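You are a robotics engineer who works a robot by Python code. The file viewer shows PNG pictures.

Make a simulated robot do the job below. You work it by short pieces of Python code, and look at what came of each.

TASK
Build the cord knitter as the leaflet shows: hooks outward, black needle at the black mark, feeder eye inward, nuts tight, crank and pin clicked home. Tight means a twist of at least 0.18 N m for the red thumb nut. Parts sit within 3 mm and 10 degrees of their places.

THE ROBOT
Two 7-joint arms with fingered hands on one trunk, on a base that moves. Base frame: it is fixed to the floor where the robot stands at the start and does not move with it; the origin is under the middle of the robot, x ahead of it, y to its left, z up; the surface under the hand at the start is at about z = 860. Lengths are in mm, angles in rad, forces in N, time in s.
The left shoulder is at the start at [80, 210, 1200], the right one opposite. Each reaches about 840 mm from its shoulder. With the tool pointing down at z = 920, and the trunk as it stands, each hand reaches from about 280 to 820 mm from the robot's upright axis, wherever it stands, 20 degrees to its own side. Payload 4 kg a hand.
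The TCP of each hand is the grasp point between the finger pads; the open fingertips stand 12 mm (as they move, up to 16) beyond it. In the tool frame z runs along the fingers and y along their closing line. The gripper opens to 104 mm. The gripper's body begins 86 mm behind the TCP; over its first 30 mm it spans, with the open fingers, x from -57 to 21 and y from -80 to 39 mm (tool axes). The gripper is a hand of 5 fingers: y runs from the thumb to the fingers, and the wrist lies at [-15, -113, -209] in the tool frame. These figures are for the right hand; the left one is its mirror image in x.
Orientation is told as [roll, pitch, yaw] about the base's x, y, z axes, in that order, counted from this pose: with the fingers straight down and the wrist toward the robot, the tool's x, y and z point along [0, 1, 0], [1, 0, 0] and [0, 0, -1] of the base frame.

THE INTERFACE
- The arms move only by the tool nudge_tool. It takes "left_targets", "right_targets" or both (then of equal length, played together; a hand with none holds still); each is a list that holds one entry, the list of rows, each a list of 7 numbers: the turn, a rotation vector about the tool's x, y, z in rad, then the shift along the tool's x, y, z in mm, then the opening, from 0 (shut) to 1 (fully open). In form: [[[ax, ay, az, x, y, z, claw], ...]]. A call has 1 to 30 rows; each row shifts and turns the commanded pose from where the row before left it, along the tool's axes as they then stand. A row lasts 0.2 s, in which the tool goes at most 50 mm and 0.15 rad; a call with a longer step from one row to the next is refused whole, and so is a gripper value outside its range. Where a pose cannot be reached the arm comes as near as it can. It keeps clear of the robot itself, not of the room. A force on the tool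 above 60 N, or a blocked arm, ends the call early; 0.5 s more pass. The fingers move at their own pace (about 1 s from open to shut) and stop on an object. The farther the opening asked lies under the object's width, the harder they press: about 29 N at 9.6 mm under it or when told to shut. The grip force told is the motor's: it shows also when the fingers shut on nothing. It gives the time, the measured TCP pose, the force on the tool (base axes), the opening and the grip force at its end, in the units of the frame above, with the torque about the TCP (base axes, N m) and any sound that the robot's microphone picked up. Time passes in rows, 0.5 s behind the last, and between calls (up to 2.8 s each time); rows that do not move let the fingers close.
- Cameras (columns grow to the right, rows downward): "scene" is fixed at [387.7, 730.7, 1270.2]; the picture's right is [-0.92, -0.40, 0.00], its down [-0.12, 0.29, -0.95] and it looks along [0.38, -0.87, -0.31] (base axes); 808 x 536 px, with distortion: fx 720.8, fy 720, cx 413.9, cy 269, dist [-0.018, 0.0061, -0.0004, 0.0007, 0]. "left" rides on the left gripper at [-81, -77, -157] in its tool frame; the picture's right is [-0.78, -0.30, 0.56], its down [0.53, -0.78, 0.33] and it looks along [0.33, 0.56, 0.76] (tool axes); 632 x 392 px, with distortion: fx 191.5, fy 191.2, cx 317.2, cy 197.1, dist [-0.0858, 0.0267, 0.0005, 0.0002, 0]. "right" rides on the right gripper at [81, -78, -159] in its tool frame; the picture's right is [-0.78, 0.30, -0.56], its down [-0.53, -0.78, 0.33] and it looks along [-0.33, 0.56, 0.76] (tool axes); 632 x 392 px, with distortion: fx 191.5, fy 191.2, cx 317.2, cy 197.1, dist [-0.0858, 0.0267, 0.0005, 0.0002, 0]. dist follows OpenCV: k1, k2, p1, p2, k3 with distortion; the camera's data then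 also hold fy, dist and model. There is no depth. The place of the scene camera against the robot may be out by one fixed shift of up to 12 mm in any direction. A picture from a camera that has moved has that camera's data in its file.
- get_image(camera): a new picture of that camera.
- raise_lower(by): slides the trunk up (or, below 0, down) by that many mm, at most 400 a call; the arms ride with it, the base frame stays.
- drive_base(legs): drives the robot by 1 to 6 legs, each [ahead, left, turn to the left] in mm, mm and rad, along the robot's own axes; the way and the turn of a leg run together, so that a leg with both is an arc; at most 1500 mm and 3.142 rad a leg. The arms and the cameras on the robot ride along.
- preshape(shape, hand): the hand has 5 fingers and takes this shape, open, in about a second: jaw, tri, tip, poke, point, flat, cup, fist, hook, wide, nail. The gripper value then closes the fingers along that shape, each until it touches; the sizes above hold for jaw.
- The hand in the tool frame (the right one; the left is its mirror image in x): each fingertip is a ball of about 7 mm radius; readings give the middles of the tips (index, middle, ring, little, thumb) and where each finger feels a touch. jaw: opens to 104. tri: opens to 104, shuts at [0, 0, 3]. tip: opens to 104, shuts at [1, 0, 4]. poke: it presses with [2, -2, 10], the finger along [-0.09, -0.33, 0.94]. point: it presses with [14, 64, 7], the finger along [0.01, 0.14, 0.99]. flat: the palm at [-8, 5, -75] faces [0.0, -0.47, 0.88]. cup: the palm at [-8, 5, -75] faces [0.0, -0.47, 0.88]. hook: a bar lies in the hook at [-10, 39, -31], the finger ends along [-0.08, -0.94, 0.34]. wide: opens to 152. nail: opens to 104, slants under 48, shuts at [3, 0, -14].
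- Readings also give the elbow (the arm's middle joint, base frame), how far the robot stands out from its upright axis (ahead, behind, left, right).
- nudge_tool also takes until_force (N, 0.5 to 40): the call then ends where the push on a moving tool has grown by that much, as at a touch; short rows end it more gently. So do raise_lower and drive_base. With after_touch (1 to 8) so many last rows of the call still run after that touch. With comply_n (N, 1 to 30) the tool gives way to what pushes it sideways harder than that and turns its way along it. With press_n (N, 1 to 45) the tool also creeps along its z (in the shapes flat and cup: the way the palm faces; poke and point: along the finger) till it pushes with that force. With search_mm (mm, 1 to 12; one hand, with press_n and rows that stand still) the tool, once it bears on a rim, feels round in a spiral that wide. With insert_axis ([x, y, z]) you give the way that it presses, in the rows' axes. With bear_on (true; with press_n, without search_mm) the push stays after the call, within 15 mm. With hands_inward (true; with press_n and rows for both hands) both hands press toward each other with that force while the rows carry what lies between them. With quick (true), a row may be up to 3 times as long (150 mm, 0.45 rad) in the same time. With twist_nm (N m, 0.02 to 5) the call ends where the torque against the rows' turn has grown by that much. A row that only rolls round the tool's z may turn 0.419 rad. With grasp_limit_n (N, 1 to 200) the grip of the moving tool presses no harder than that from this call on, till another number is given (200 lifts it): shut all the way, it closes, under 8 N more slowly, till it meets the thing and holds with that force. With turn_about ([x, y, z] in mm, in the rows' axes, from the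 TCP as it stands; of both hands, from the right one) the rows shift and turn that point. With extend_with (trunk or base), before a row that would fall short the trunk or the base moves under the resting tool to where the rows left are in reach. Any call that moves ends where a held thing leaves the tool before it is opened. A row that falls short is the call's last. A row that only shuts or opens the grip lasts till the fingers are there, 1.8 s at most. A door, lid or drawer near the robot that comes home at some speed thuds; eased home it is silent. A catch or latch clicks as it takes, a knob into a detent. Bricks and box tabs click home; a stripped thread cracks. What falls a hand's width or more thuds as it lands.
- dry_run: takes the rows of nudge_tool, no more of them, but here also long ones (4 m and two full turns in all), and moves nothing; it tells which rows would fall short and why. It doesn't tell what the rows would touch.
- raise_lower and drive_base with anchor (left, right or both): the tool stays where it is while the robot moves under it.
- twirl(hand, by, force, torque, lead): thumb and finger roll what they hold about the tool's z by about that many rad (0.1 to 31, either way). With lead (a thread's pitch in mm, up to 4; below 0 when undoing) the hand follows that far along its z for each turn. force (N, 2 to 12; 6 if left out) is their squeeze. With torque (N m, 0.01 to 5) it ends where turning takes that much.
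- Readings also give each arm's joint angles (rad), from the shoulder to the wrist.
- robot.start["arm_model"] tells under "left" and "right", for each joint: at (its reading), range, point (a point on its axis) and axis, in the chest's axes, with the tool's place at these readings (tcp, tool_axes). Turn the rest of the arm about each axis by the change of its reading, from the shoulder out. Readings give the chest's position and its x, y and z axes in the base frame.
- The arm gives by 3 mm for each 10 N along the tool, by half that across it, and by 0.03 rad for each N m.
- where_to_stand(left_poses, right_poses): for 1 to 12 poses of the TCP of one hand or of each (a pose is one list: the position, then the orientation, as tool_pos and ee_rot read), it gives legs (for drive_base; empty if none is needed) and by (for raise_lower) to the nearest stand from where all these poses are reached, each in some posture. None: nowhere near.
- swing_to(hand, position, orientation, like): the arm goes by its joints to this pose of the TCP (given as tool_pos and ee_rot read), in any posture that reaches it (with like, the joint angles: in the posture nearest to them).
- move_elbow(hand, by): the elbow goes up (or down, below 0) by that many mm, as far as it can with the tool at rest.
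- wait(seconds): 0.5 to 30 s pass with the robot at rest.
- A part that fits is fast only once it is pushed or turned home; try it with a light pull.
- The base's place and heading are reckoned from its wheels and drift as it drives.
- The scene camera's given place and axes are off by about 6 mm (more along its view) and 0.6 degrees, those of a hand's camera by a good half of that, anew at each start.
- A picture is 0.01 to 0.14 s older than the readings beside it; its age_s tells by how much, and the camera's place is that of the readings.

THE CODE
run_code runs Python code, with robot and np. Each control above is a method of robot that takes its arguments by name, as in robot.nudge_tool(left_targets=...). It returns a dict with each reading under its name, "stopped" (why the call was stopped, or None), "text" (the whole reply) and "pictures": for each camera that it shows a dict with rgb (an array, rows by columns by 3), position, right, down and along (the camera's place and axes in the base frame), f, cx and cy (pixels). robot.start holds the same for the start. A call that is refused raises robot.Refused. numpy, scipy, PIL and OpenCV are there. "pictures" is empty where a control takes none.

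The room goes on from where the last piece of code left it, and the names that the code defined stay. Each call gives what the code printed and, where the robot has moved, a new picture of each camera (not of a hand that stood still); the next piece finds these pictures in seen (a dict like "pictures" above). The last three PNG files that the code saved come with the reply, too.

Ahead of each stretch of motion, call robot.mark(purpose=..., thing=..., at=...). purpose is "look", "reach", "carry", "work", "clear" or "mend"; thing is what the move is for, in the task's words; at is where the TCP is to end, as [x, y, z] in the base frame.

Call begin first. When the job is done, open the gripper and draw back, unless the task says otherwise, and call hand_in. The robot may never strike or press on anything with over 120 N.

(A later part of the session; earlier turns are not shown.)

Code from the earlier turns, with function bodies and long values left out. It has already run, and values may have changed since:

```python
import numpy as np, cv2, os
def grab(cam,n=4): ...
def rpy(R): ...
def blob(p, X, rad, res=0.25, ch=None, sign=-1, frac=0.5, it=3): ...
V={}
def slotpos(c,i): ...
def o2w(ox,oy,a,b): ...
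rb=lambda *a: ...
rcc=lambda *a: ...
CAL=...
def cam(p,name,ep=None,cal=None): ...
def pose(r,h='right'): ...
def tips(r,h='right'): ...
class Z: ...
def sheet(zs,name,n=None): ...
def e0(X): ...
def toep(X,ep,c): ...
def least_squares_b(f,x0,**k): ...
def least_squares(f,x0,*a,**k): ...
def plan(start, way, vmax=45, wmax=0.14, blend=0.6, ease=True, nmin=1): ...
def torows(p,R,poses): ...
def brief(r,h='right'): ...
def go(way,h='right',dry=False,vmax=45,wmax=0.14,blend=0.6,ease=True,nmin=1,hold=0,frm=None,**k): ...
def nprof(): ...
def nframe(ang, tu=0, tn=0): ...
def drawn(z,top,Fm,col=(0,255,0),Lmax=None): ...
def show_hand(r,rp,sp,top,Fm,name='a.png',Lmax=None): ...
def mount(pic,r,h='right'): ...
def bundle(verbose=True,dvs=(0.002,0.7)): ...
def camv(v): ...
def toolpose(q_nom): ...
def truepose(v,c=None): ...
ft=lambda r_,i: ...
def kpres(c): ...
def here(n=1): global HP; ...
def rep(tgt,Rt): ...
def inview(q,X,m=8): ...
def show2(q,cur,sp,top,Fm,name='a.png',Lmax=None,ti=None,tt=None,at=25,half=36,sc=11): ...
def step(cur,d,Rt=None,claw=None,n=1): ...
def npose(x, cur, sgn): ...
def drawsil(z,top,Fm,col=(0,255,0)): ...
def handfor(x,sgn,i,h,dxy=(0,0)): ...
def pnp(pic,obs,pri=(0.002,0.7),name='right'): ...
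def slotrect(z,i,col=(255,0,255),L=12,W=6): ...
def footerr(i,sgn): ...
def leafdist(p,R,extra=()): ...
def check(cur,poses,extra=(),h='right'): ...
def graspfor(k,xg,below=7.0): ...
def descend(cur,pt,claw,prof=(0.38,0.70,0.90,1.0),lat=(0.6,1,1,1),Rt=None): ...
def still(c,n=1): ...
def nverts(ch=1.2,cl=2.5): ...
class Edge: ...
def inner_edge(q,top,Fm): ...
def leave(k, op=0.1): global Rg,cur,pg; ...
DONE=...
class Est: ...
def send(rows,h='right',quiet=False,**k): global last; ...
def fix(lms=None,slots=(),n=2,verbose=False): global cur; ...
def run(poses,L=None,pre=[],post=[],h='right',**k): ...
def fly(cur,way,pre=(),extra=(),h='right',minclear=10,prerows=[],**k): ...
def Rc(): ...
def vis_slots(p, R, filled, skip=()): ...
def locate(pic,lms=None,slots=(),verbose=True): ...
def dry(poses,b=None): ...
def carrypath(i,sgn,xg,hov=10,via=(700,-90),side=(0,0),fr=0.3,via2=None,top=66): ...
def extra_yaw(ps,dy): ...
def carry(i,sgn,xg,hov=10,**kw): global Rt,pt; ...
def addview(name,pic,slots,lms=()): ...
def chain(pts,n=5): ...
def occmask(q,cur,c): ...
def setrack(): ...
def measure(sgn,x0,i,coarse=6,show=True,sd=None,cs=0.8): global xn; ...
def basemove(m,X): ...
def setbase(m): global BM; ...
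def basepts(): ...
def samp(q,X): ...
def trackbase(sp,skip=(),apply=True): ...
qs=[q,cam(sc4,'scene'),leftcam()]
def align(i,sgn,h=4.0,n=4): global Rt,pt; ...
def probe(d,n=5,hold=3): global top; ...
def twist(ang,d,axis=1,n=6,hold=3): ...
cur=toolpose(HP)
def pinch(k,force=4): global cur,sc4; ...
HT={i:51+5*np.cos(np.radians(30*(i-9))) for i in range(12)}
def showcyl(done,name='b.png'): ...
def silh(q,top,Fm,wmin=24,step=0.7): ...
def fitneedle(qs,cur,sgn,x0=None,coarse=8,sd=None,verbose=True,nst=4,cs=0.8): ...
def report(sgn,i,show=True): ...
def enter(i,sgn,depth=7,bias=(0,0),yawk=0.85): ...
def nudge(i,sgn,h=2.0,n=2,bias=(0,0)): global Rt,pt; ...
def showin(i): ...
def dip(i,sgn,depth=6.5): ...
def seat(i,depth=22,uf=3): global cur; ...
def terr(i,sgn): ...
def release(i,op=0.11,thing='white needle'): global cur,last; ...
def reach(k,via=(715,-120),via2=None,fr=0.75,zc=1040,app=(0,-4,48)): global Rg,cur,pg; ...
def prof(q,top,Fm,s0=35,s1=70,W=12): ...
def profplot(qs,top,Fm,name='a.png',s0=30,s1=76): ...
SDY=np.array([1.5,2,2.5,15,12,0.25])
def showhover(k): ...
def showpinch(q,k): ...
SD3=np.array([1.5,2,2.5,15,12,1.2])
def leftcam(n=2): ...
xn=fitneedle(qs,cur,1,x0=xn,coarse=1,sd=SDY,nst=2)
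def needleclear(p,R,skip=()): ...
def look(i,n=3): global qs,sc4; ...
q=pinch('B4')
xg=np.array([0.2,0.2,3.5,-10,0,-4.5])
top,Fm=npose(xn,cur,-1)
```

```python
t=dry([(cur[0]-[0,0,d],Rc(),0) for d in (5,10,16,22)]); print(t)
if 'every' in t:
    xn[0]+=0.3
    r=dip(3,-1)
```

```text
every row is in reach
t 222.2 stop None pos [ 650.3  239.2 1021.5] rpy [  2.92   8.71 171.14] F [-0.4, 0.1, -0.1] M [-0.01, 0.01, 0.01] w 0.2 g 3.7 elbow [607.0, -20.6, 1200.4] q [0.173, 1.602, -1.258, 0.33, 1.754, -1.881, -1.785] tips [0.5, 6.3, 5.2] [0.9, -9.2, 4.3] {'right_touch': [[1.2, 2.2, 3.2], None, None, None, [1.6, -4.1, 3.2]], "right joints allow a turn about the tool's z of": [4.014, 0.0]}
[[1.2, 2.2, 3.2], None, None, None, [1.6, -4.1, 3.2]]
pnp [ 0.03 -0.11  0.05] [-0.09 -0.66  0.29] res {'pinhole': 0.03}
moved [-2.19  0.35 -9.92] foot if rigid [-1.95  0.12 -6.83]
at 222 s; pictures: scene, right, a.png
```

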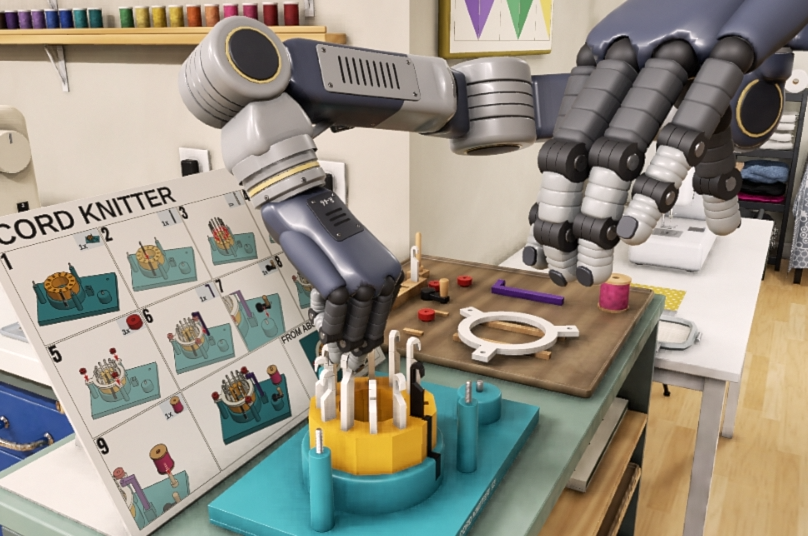

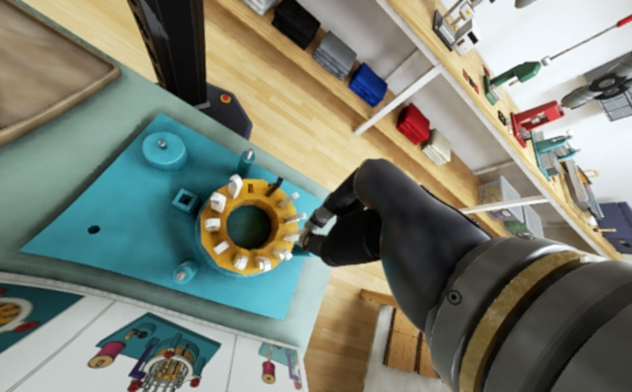

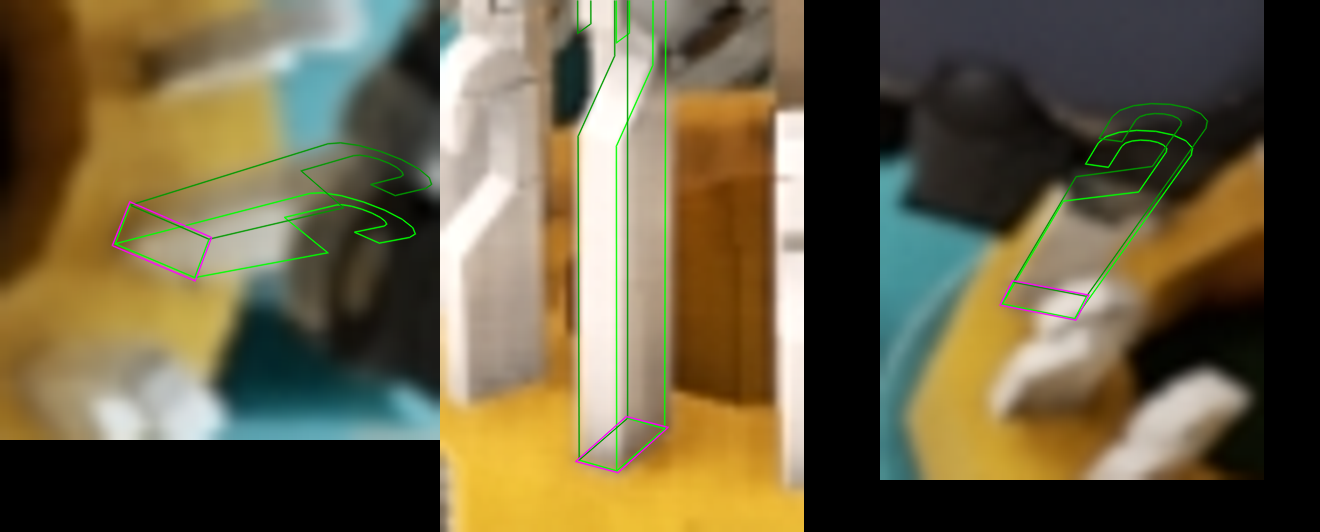

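```python
r=seat(3,depth=15.5); 
if r['stopped'] is None: release(3)
s=grab('scene',2); z=Z(cam(s,'scene'),CAL['cyl'][:3]+[0,0,27],(68,58),6)
for i in DONE: z.dot(slotpos(CAL['cyl'],i)+[0,0,HT[i]],(255,0,0))
sheet([z],'b.png')
```

```text
t 223.1 stop None pos [ 651.1  240.5 1013.7] rpy [  2.92   8.59 171.14] F [1.1, 0.2, -0.5] M [-0.01, 0.0, -0.01] w 0.2 g 4.2 elbow [606.1, -17.5, 1199.7] q [0.164, 1.592, -1.258, 0.312, 1.747, -1.873, -1.801] tips [0.5, 6.3, 5.2] [0.9, -9.2, 4.3] {'right_touch': [[0.4, 1.9, 2.3], None, None, None, [0.5, -4.4, 3.3]], "right joints allow a turn about the tool's z of": [4.014, 0.0]}
[[0.4, 1.9, 2.3], None, None, None, [0.5, -4.4, 3.3]]
eye over slot [-0.09 -0.27 55.14]
shift [ 1.68 -0.12 -0.  ]
None
at 224 s; pictures: scene, right, b.png
```

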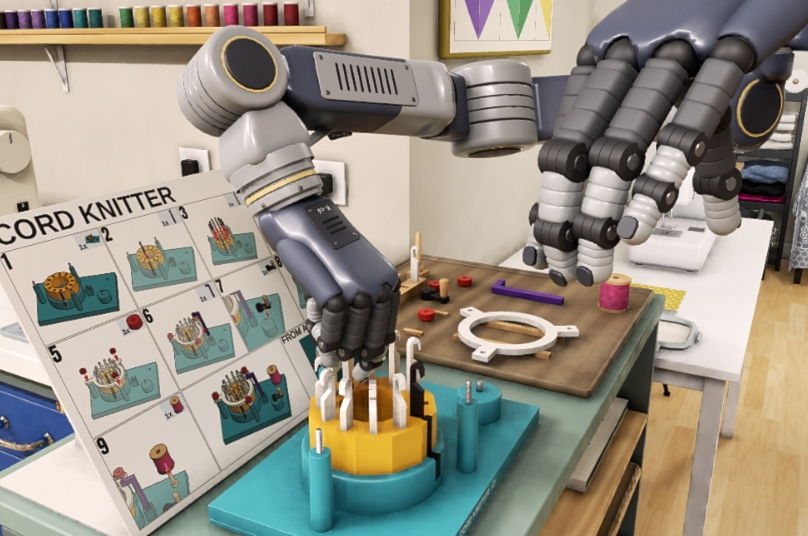

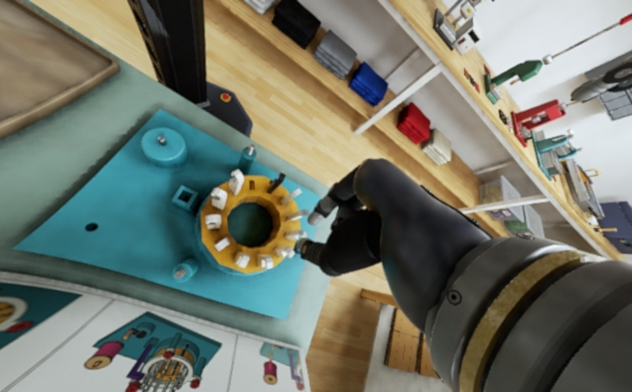

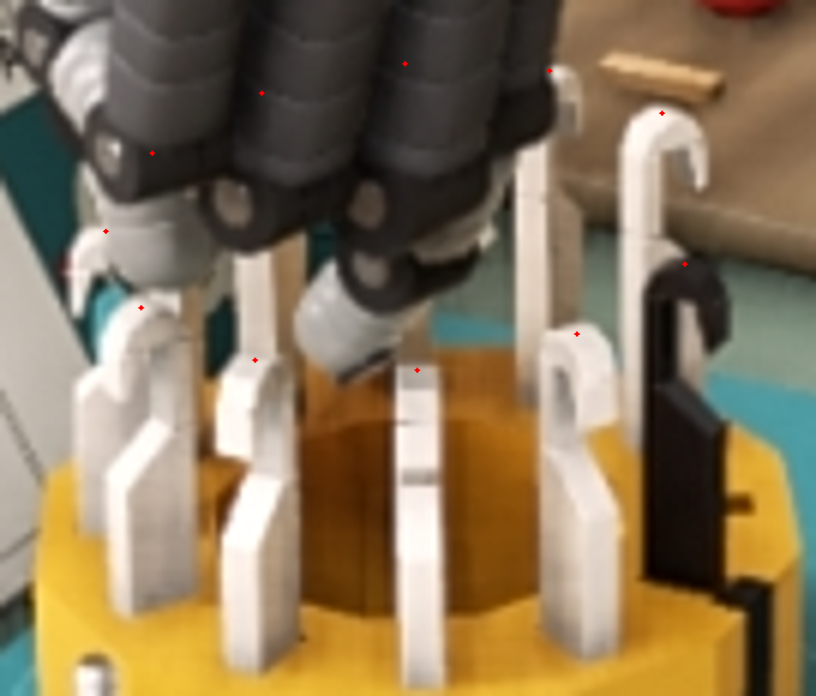

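```python
reach('F5',via=(735,-200),app=(-4,2,48),fr=0.85); showhover('F5')
```

```text
17 rows; leaflet clearance 97; every row is in reach
hover err [-0.49  0.97 24.97] [-0.11  0.2   0.18] est e [-0.21  0.35  1.23]
at 229 s; pictures: scene, right, a.png
```

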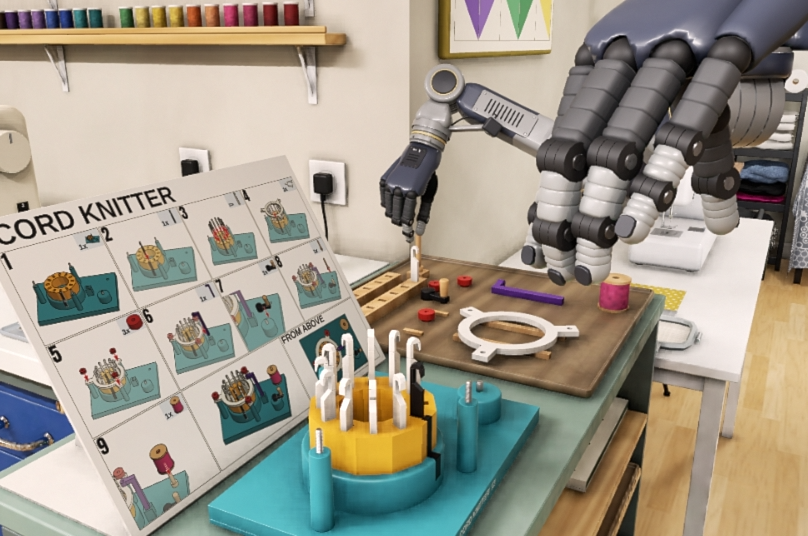

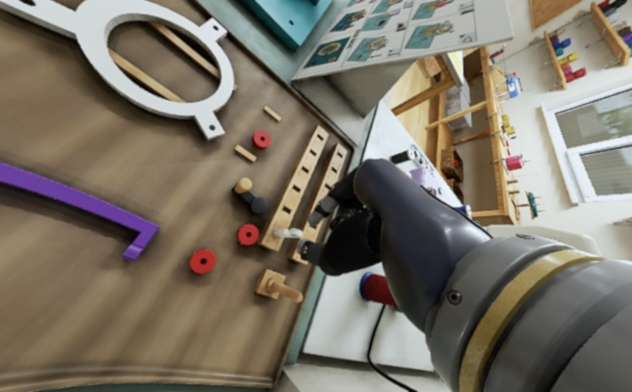

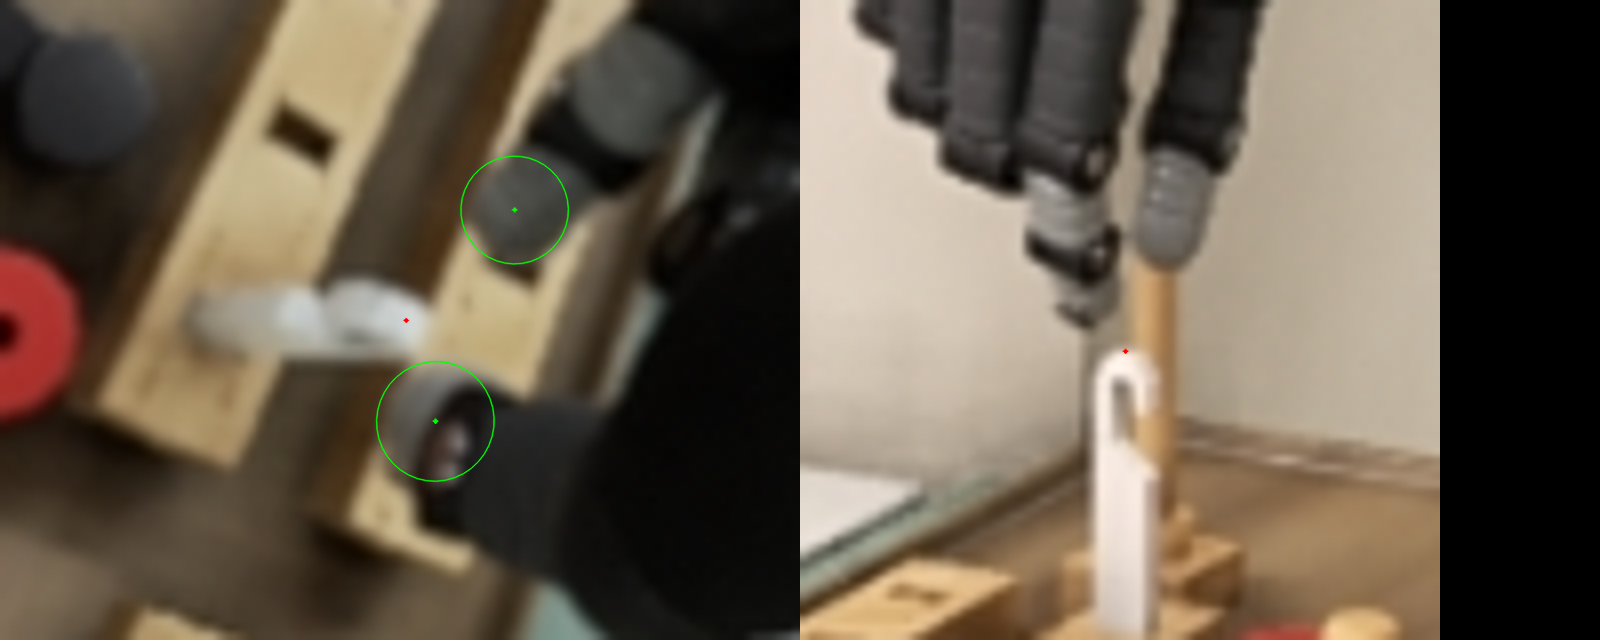

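```python
TV={}; TV['F5h']=fix(n=4,verbose=True)
q=pinch('F5'); showpinch(q,'F5'); TV['F5p']=fix(n=4,verbose=True)
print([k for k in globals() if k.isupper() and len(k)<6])
```

```text
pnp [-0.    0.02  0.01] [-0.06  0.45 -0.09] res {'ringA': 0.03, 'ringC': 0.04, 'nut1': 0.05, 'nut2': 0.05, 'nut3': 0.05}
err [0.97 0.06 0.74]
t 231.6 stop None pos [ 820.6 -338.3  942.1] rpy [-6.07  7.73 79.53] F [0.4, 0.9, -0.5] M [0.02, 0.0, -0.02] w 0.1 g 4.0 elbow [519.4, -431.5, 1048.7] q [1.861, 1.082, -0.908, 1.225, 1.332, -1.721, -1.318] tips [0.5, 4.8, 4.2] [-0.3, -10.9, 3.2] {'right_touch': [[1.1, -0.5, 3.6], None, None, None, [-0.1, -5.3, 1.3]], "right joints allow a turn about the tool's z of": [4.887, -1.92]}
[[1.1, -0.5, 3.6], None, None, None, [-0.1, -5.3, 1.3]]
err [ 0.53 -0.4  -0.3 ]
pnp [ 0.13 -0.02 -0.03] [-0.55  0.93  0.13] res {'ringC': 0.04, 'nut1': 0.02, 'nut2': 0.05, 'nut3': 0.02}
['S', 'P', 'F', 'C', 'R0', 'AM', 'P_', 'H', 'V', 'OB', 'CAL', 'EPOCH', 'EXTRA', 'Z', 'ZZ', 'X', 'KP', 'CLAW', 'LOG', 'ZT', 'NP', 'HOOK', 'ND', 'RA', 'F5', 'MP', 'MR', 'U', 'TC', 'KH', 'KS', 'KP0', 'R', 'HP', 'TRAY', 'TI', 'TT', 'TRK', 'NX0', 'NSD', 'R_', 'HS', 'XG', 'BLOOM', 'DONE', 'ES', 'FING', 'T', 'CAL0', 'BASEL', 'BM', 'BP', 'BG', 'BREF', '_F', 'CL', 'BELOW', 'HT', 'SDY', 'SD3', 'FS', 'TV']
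at 232 s; pictures: scene, right, a.png
```

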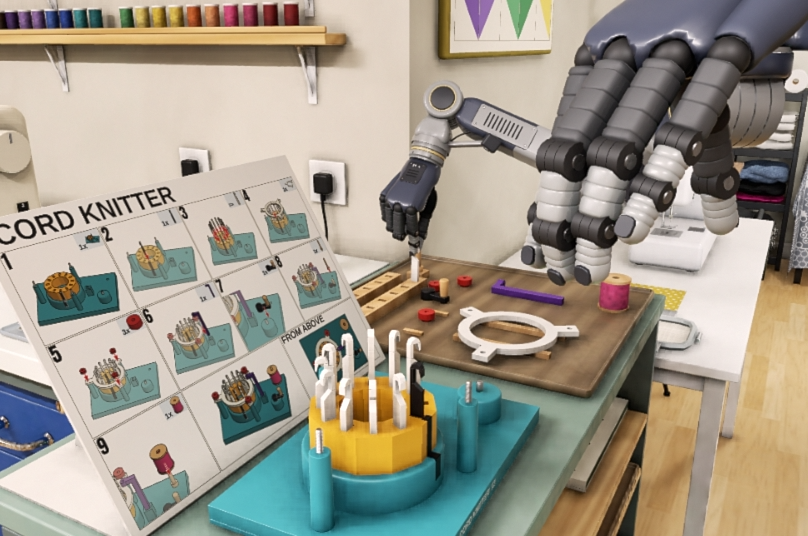

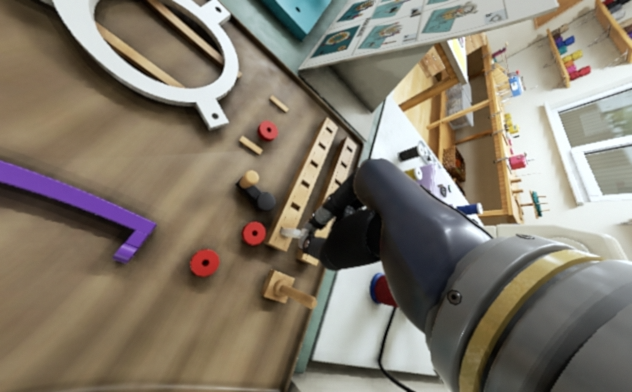

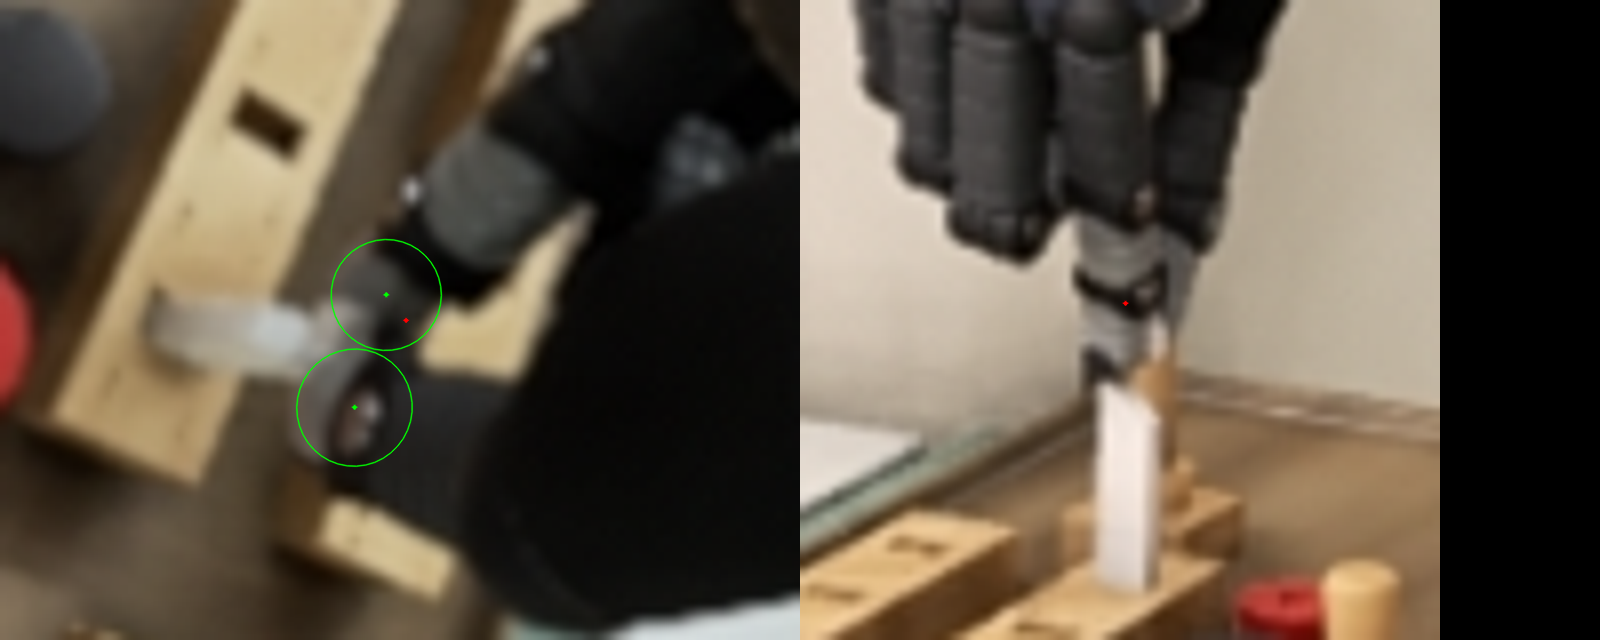

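```python
xg=np.array([0.4,-1.5,3.5,-10,5,-2]); FS=[]
carry(11,1,xg,side=(-15,5),via=(715,-140),fr=0.3,top=72,hov=11)
measure(1,xg,11,coarse=(12,9),cs=1.0,sd=SD3); print(terr(11,1))
top,Fm=npose(xn,cur,1); profplot(qs,top,Fm,'b.png')
```

```text
18 rows; leaflet clearance 115; every row is in reach
t 236.3 stop None pos [ 611.8  171.1 1037.1] rpy [ -5.21   9.85 113.62] F [0.1, -0.4, -0.1] M [-0.02, 0.02, 0.01] w 2.1 g 3.3 elbow [669.6, -178.7, 1148.5] q [0.747, 1.424, -1.178, 1.508, 1.477, -1.477, -0.382] tips [1.8, 8.1, 4.4] [0.8, -8.0, 3.3] {'right_touch': [[1.0, 2.9, 2.5], None, None, None, [0.1, -2.6, 2.3]], "right joints allow a turn about the tool's z of": [3.316, -1.571]}
[[1.0, 2.9, 2.5], None, None, None, [0.1, -2.6, 2.3]]
pnp [-0.05 -0.04  0.01] [-0.02 -0.37  0.07] res {'pinhole': 0.02}
x [ 0.79 -0.18  4.2  -2.95  7.61  1.7 ] scores [ 7.26 10.89  7.67] foot in tool [10.06  3.58 73.98]
foot - slot: world [  1.2  -11.11   9.74] radial,tangent [ 3.76 10.52] lean r,t [2.59 6.84] yaw err -4.2
hand err [ 1.16 -3.08 -0.89] [-0.1  -0.07  0.17] est e [ 0.63 -1.26 -0.25]
(np.float64(3.759100648900914), np.float64(10.519482236935868), np.float64(9.742321304717507), np.float64(-4.178829213777262))
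view angle -126.9 [[1.33, 6.19], [5.57, 3.01], [-5.57, -3.01], [-1.33, -6.19]]
view angle -0.0 [[-5.75, -2.65], [-5.75, 2.65], [5.75, -2.65], [5.75, 2.65]]
view angle -51.6 [[-5.65, 2.86], [-1.49, 6.15], [1.49, -6.15], [5.65, -2.86]]
at 236 s; pictures: scene, right, a.png, b.png
```

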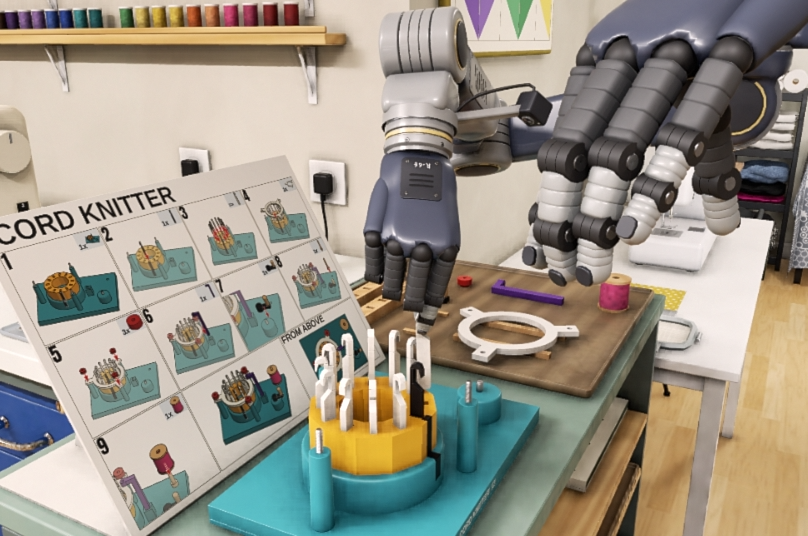

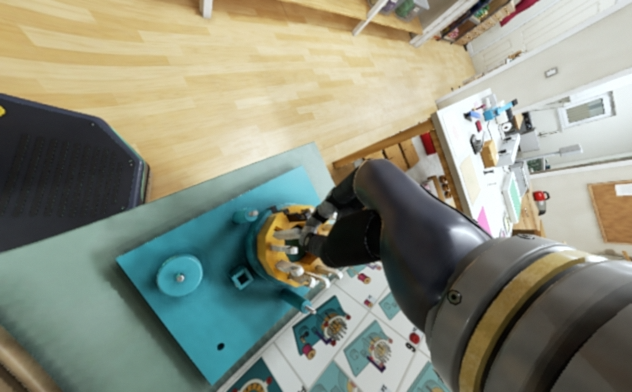

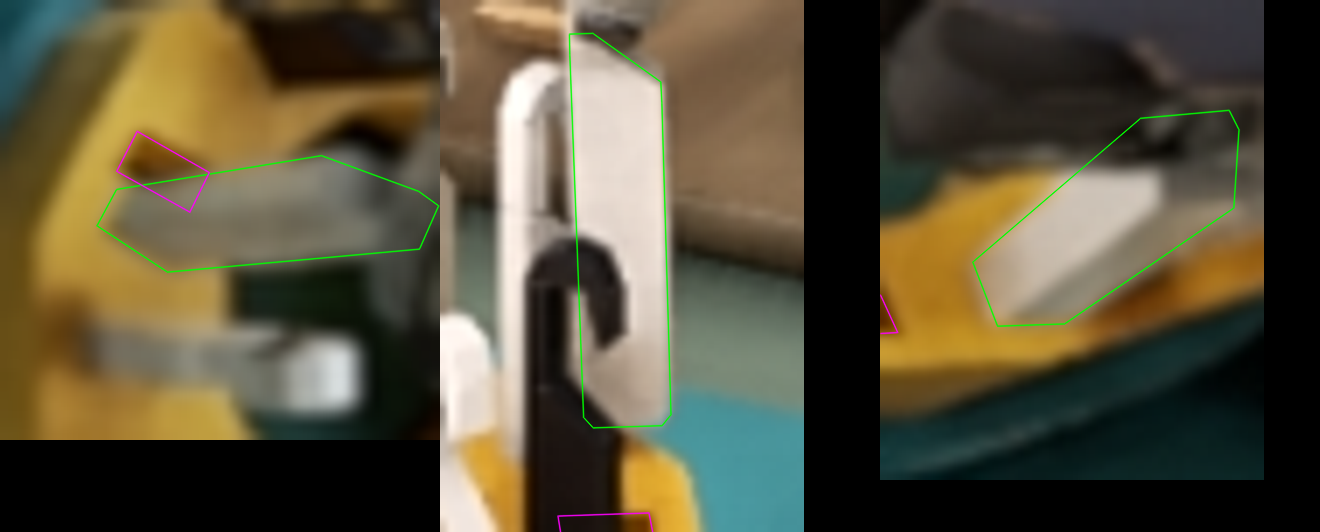

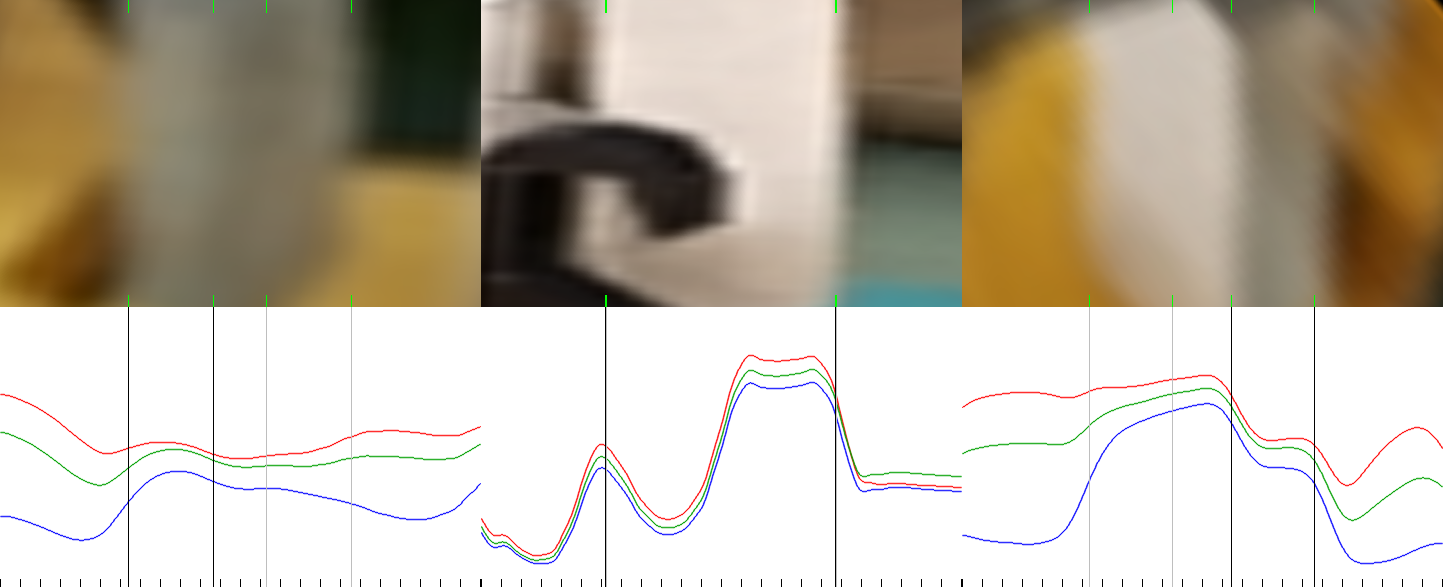

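```python
xn[5]=0.8
align(11,1,3.8,4); measure(1,xn,11,coarse=4,sd=SDY); print(terr(11,1))
top,Fm=npose(xn,cur,1); profplot(qs,top,Fm,'b.png')
```

```text
t 237.7 stop None pos [ 609.6  172.2 1030.6] rpy [ -7.68   2.98 116.43] F [0.1, -0.1, -0.5] M [0.0, -0.01, -0.02] w 2.1 g 2.9 elbow [666.4, -201.3, 1122.4] q [0.82, 1.335, -1.152, 1.583, 1.463, -1.388, -0.475] tips [1.8, 8.1, 4.4] [0.8, -8.0, 3.3] {'right_touch': [[1.1, 2.5, 2.9], None, None, None, [-0.6, -2.7, 1.7]], "right joints allow a turn about the tool's z of": [3.491, -2.443]}
[[1.1, 2.5, 2.9], None, None, None, [-0.6, -2.7, 1.7]]
pnp [-0.02 -0.03  0.01] [-0.05 -0.22  0.01] res {'pinhole': 0.01}
x [ 0.47 -0.3   2.02 -3.27  7.65  0.84] scores [7.85 9.34 8.12] foot in tool [ 9.81  3.77 71.78]
foot - slot: world [-0.03  0.05  4.22] radial,tangent [ 0.01 -0.06] lean r,t [-0.15 -0.23] yaw err 0.1
hand err [-0.12 -0.3  -1.78] [ 0.01 -0.21  0.09] est e [-0.17 -0.25 -0.73]
(np.float64(0.010757488203447688), np.float64(-0.05676160933657869), np.float64(4.221129778239288), np.float64(0.06257717482162672))
view angle -125.7 [[1.2, 6.22], [5.51, 3.13], [-5.51, -3.13], [-1.2, -6.22]]
view angle 5.1 [[-5.49, -3.15], [-5.96, 2.13], [5.96, -2.13], [5.49, 3.15]]
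view angle -36.3 [[-6.2, 1.27], [-3.07, 5.54], [3.07, -5.54], [6.2, -1.27]]
at 238 s; pictures: scene, right, a.png, b.png
```

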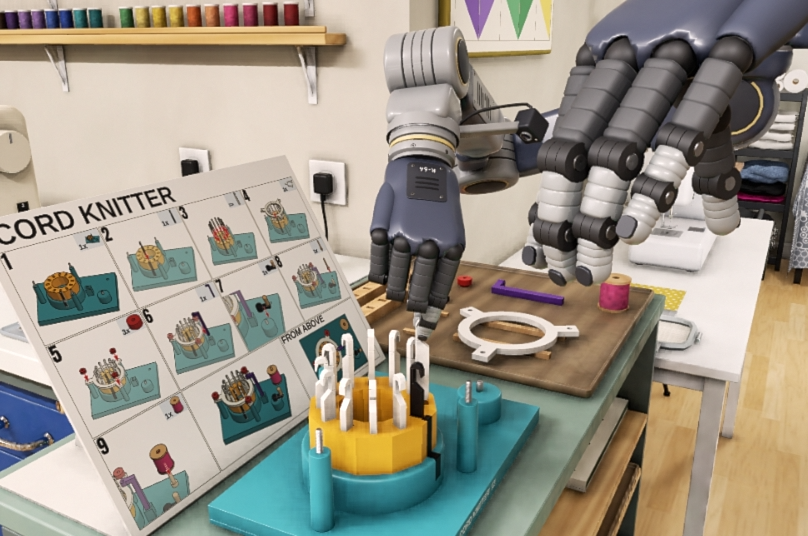

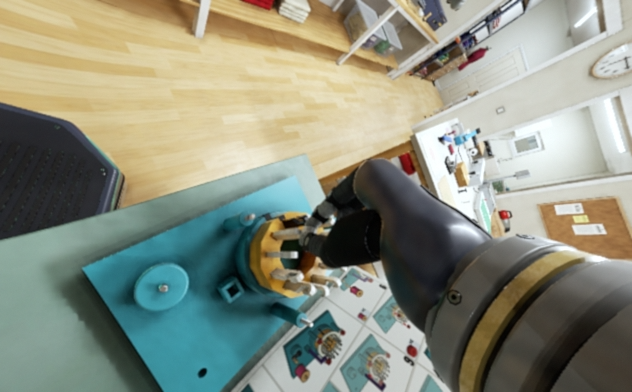

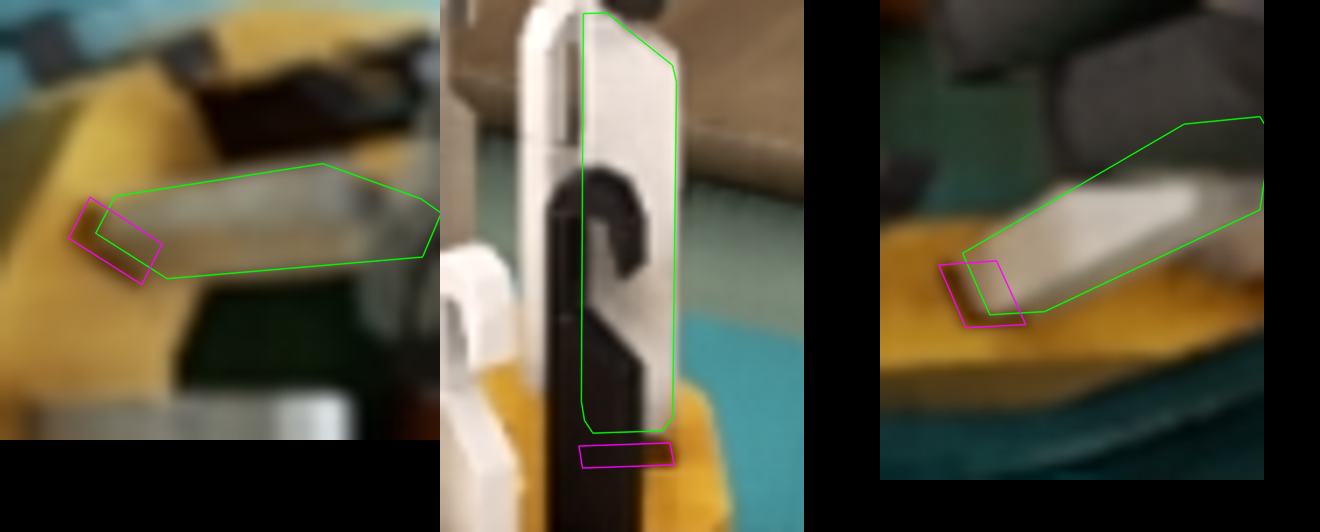

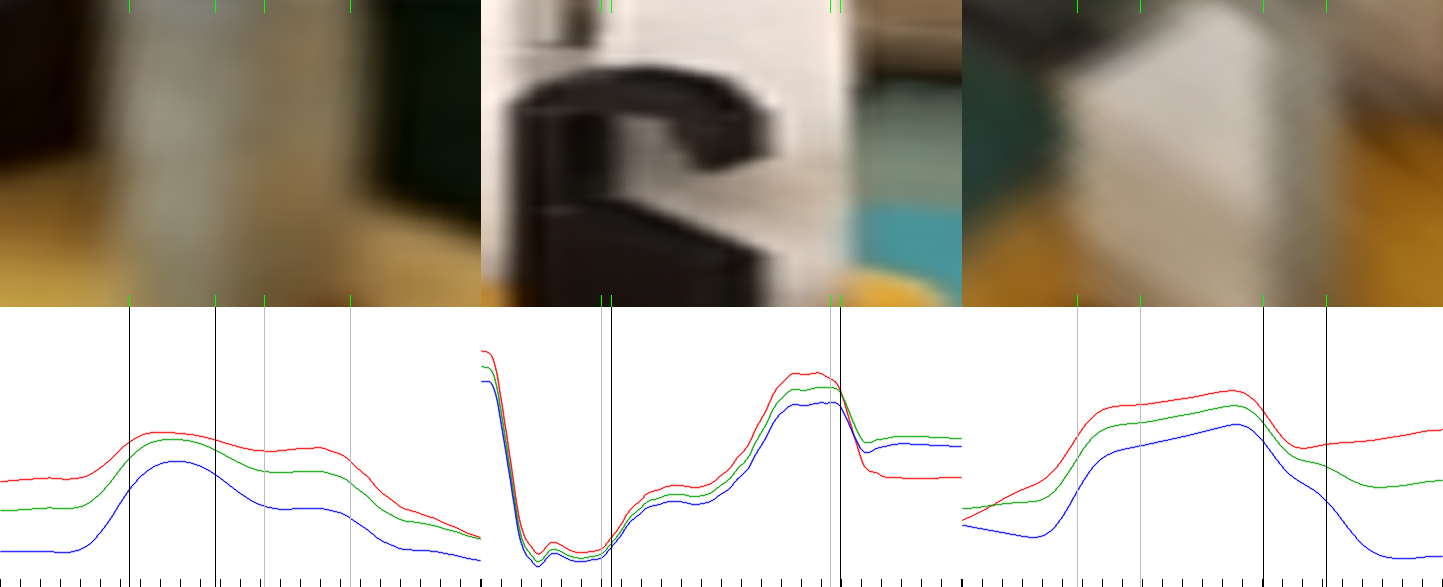

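```python
r=dip(11,1)
```

```text
t 238.9 stop None pos [ 609.2  172.5 1018.3] rpy [ -7.68   2.98 116.43] F [-0.1, 0.9, 0.0] M [0.02, 0.0, 0.03] w 2.1 g 2.6 elbow [664.8, -202.1, 1117.2] q [0.824, 1.307, -1.169, 1.587, 1.44, -1.37, -0.482] tips [1.8, 8.1, 4.4] [0.8, -8.0, 3.3] {'right_touch': [[1.4, 3.3, 3.4], None, None, None, [-0.3, -2.7, 1.2]], "right joints allow a turn about the tool's z of": [3.316, -2.443]}
[[1.4, 3.3, 3.4], None, None, None, [-0.3, -2.7, 1.2]]
pnp [-0.02  0.03 -0.04] [0.31 0.12 0.16] res {'pinhole': 0.02}
moved [ -1.42   0.91 -10.77] foot if rigid [-1.42  0.99 -6.55]
at 239 s; pictures: scene, right, a.png
```

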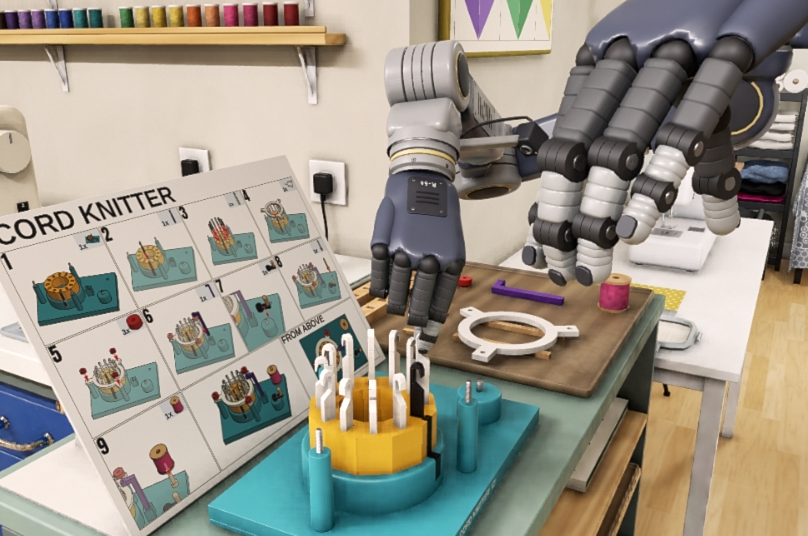

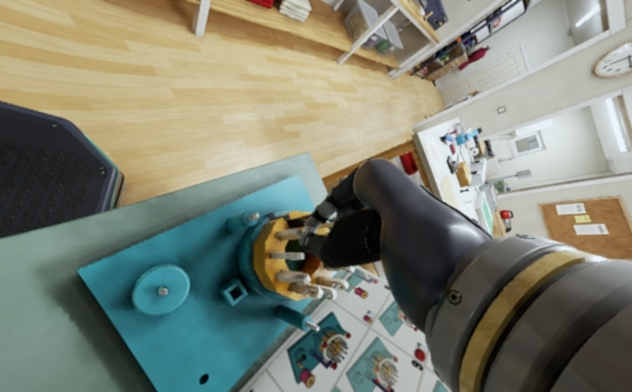

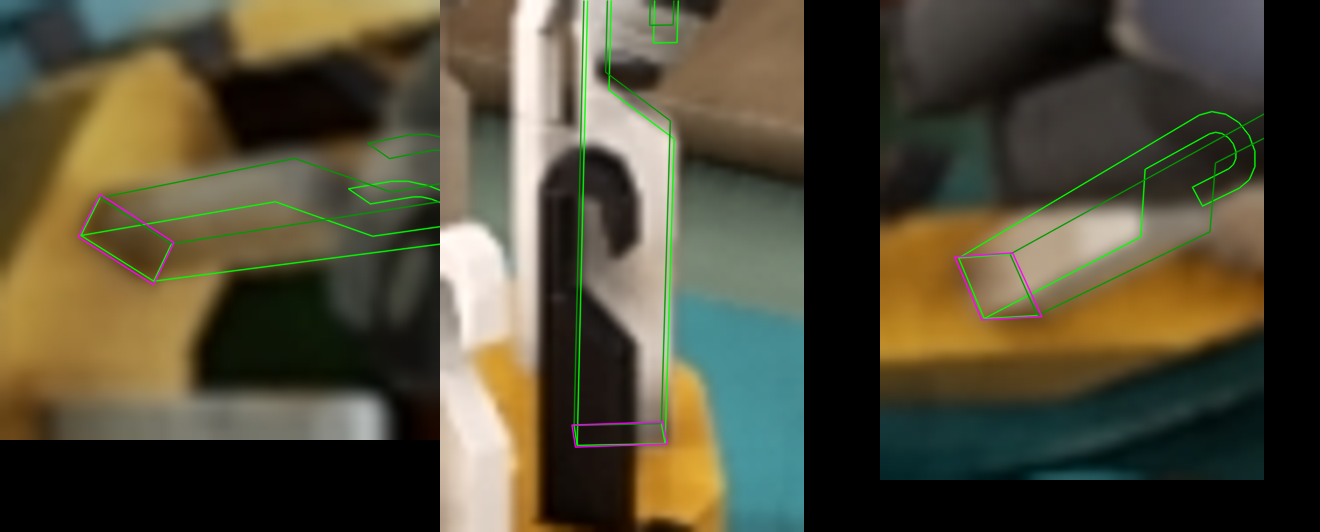

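```python
xn[2]=3.0
r=seat(11,depth=11.8); 
if r['stopped'] is None: release(11,op=0.10)
s=grab('scene',2); z=Z(cam(s,'scene'),CAL['cyl'][:3]+[0,0,27],(68,58),6)
for i in DONE: z.dot(slotpos(CAL['cyl'],i)+[0,0,HT[i]],(255,0,0))
sheet([z],'b.png'); TV['s11']=fix(lms=['pinhole'],n=4); TV['s11scene']=s
```

```text
t 239.7 stop None pos [ 611.1  174.3 1014.9] rpy [ -7.68   2.98 116.43] F [-0.3, -0.5, 0.7] M [-0.03, 0.0, 0.0] w 2.1 g 3.3 elbow [666.9, -203.4, 1112.9] q [0.826, 1.3, -1.175, 1.583, 1.435, -1.367, -0.489] tips [1.8, 8.1, 4.4] [0.8, -8.0, 3.3] {'right_touch': [[1.2, 2.5, 3.2], None, None, None, [0.2, -2.5, 1.6]], "right joints allow a turn about the tool's z of": [3.316, -2.443]}
[[1.2, 2.5, 3.2], None, None, None, [0.2, -2.5, 1.6]]
eye over slot [ 1.8   1.08 59.3 ]
shift [ 0.08 -0.16  0.  ]
None
at 241 s; pictures: scene, right, b.png
```

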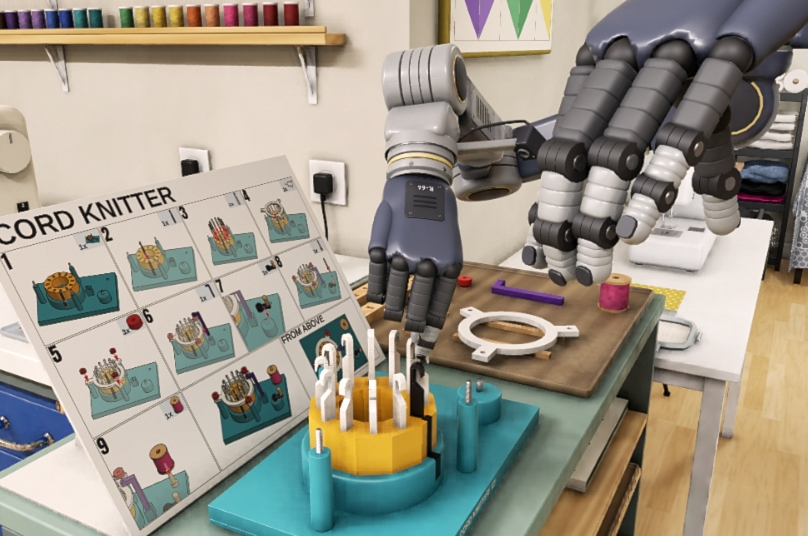

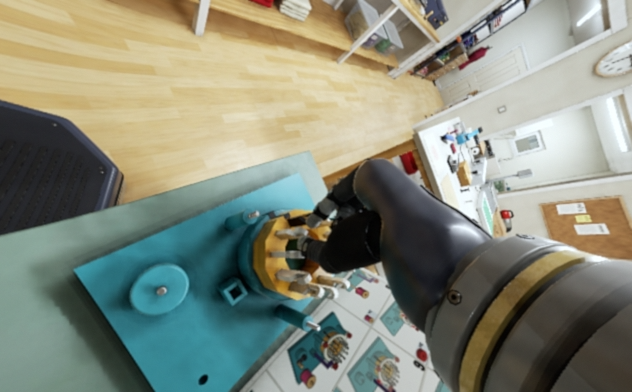

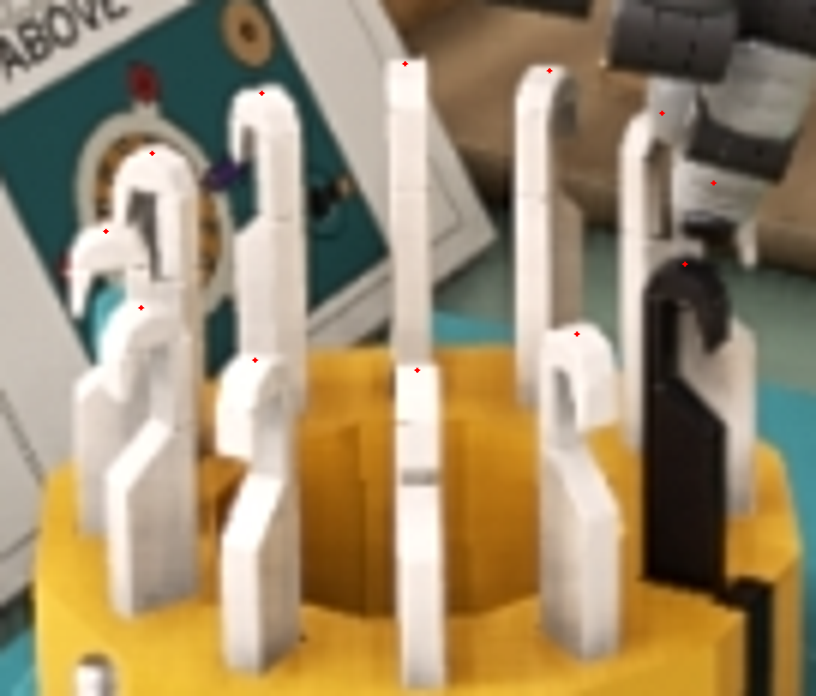

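```python
print(list(V.keys()))
s=grab('scene',6); sq=cam(s,'scene'); L=CAL['L']
rc=(L['ringA']+L['ringB']+L['ringC'])/3; print(rc)
sheet([Z(sq,rc,(70,36),10)],'a.png')
sheet([Z(sq,L['stud1']-[0,0,12],(20,26),12),Z(sq,L['stud2']-[0,0,12],(20,26),12),Z(sq,L['shaft']-[0,0,12],(26,26),12)],'b.png')
```

```text
['sc0', 'l0', 'r0', 'r1', 'l1', 'r2', 'r3', 'r5', 'r6']
[ 622.41 -194.33  882.78]
at 241 s; pictures: a.png, b.png
```

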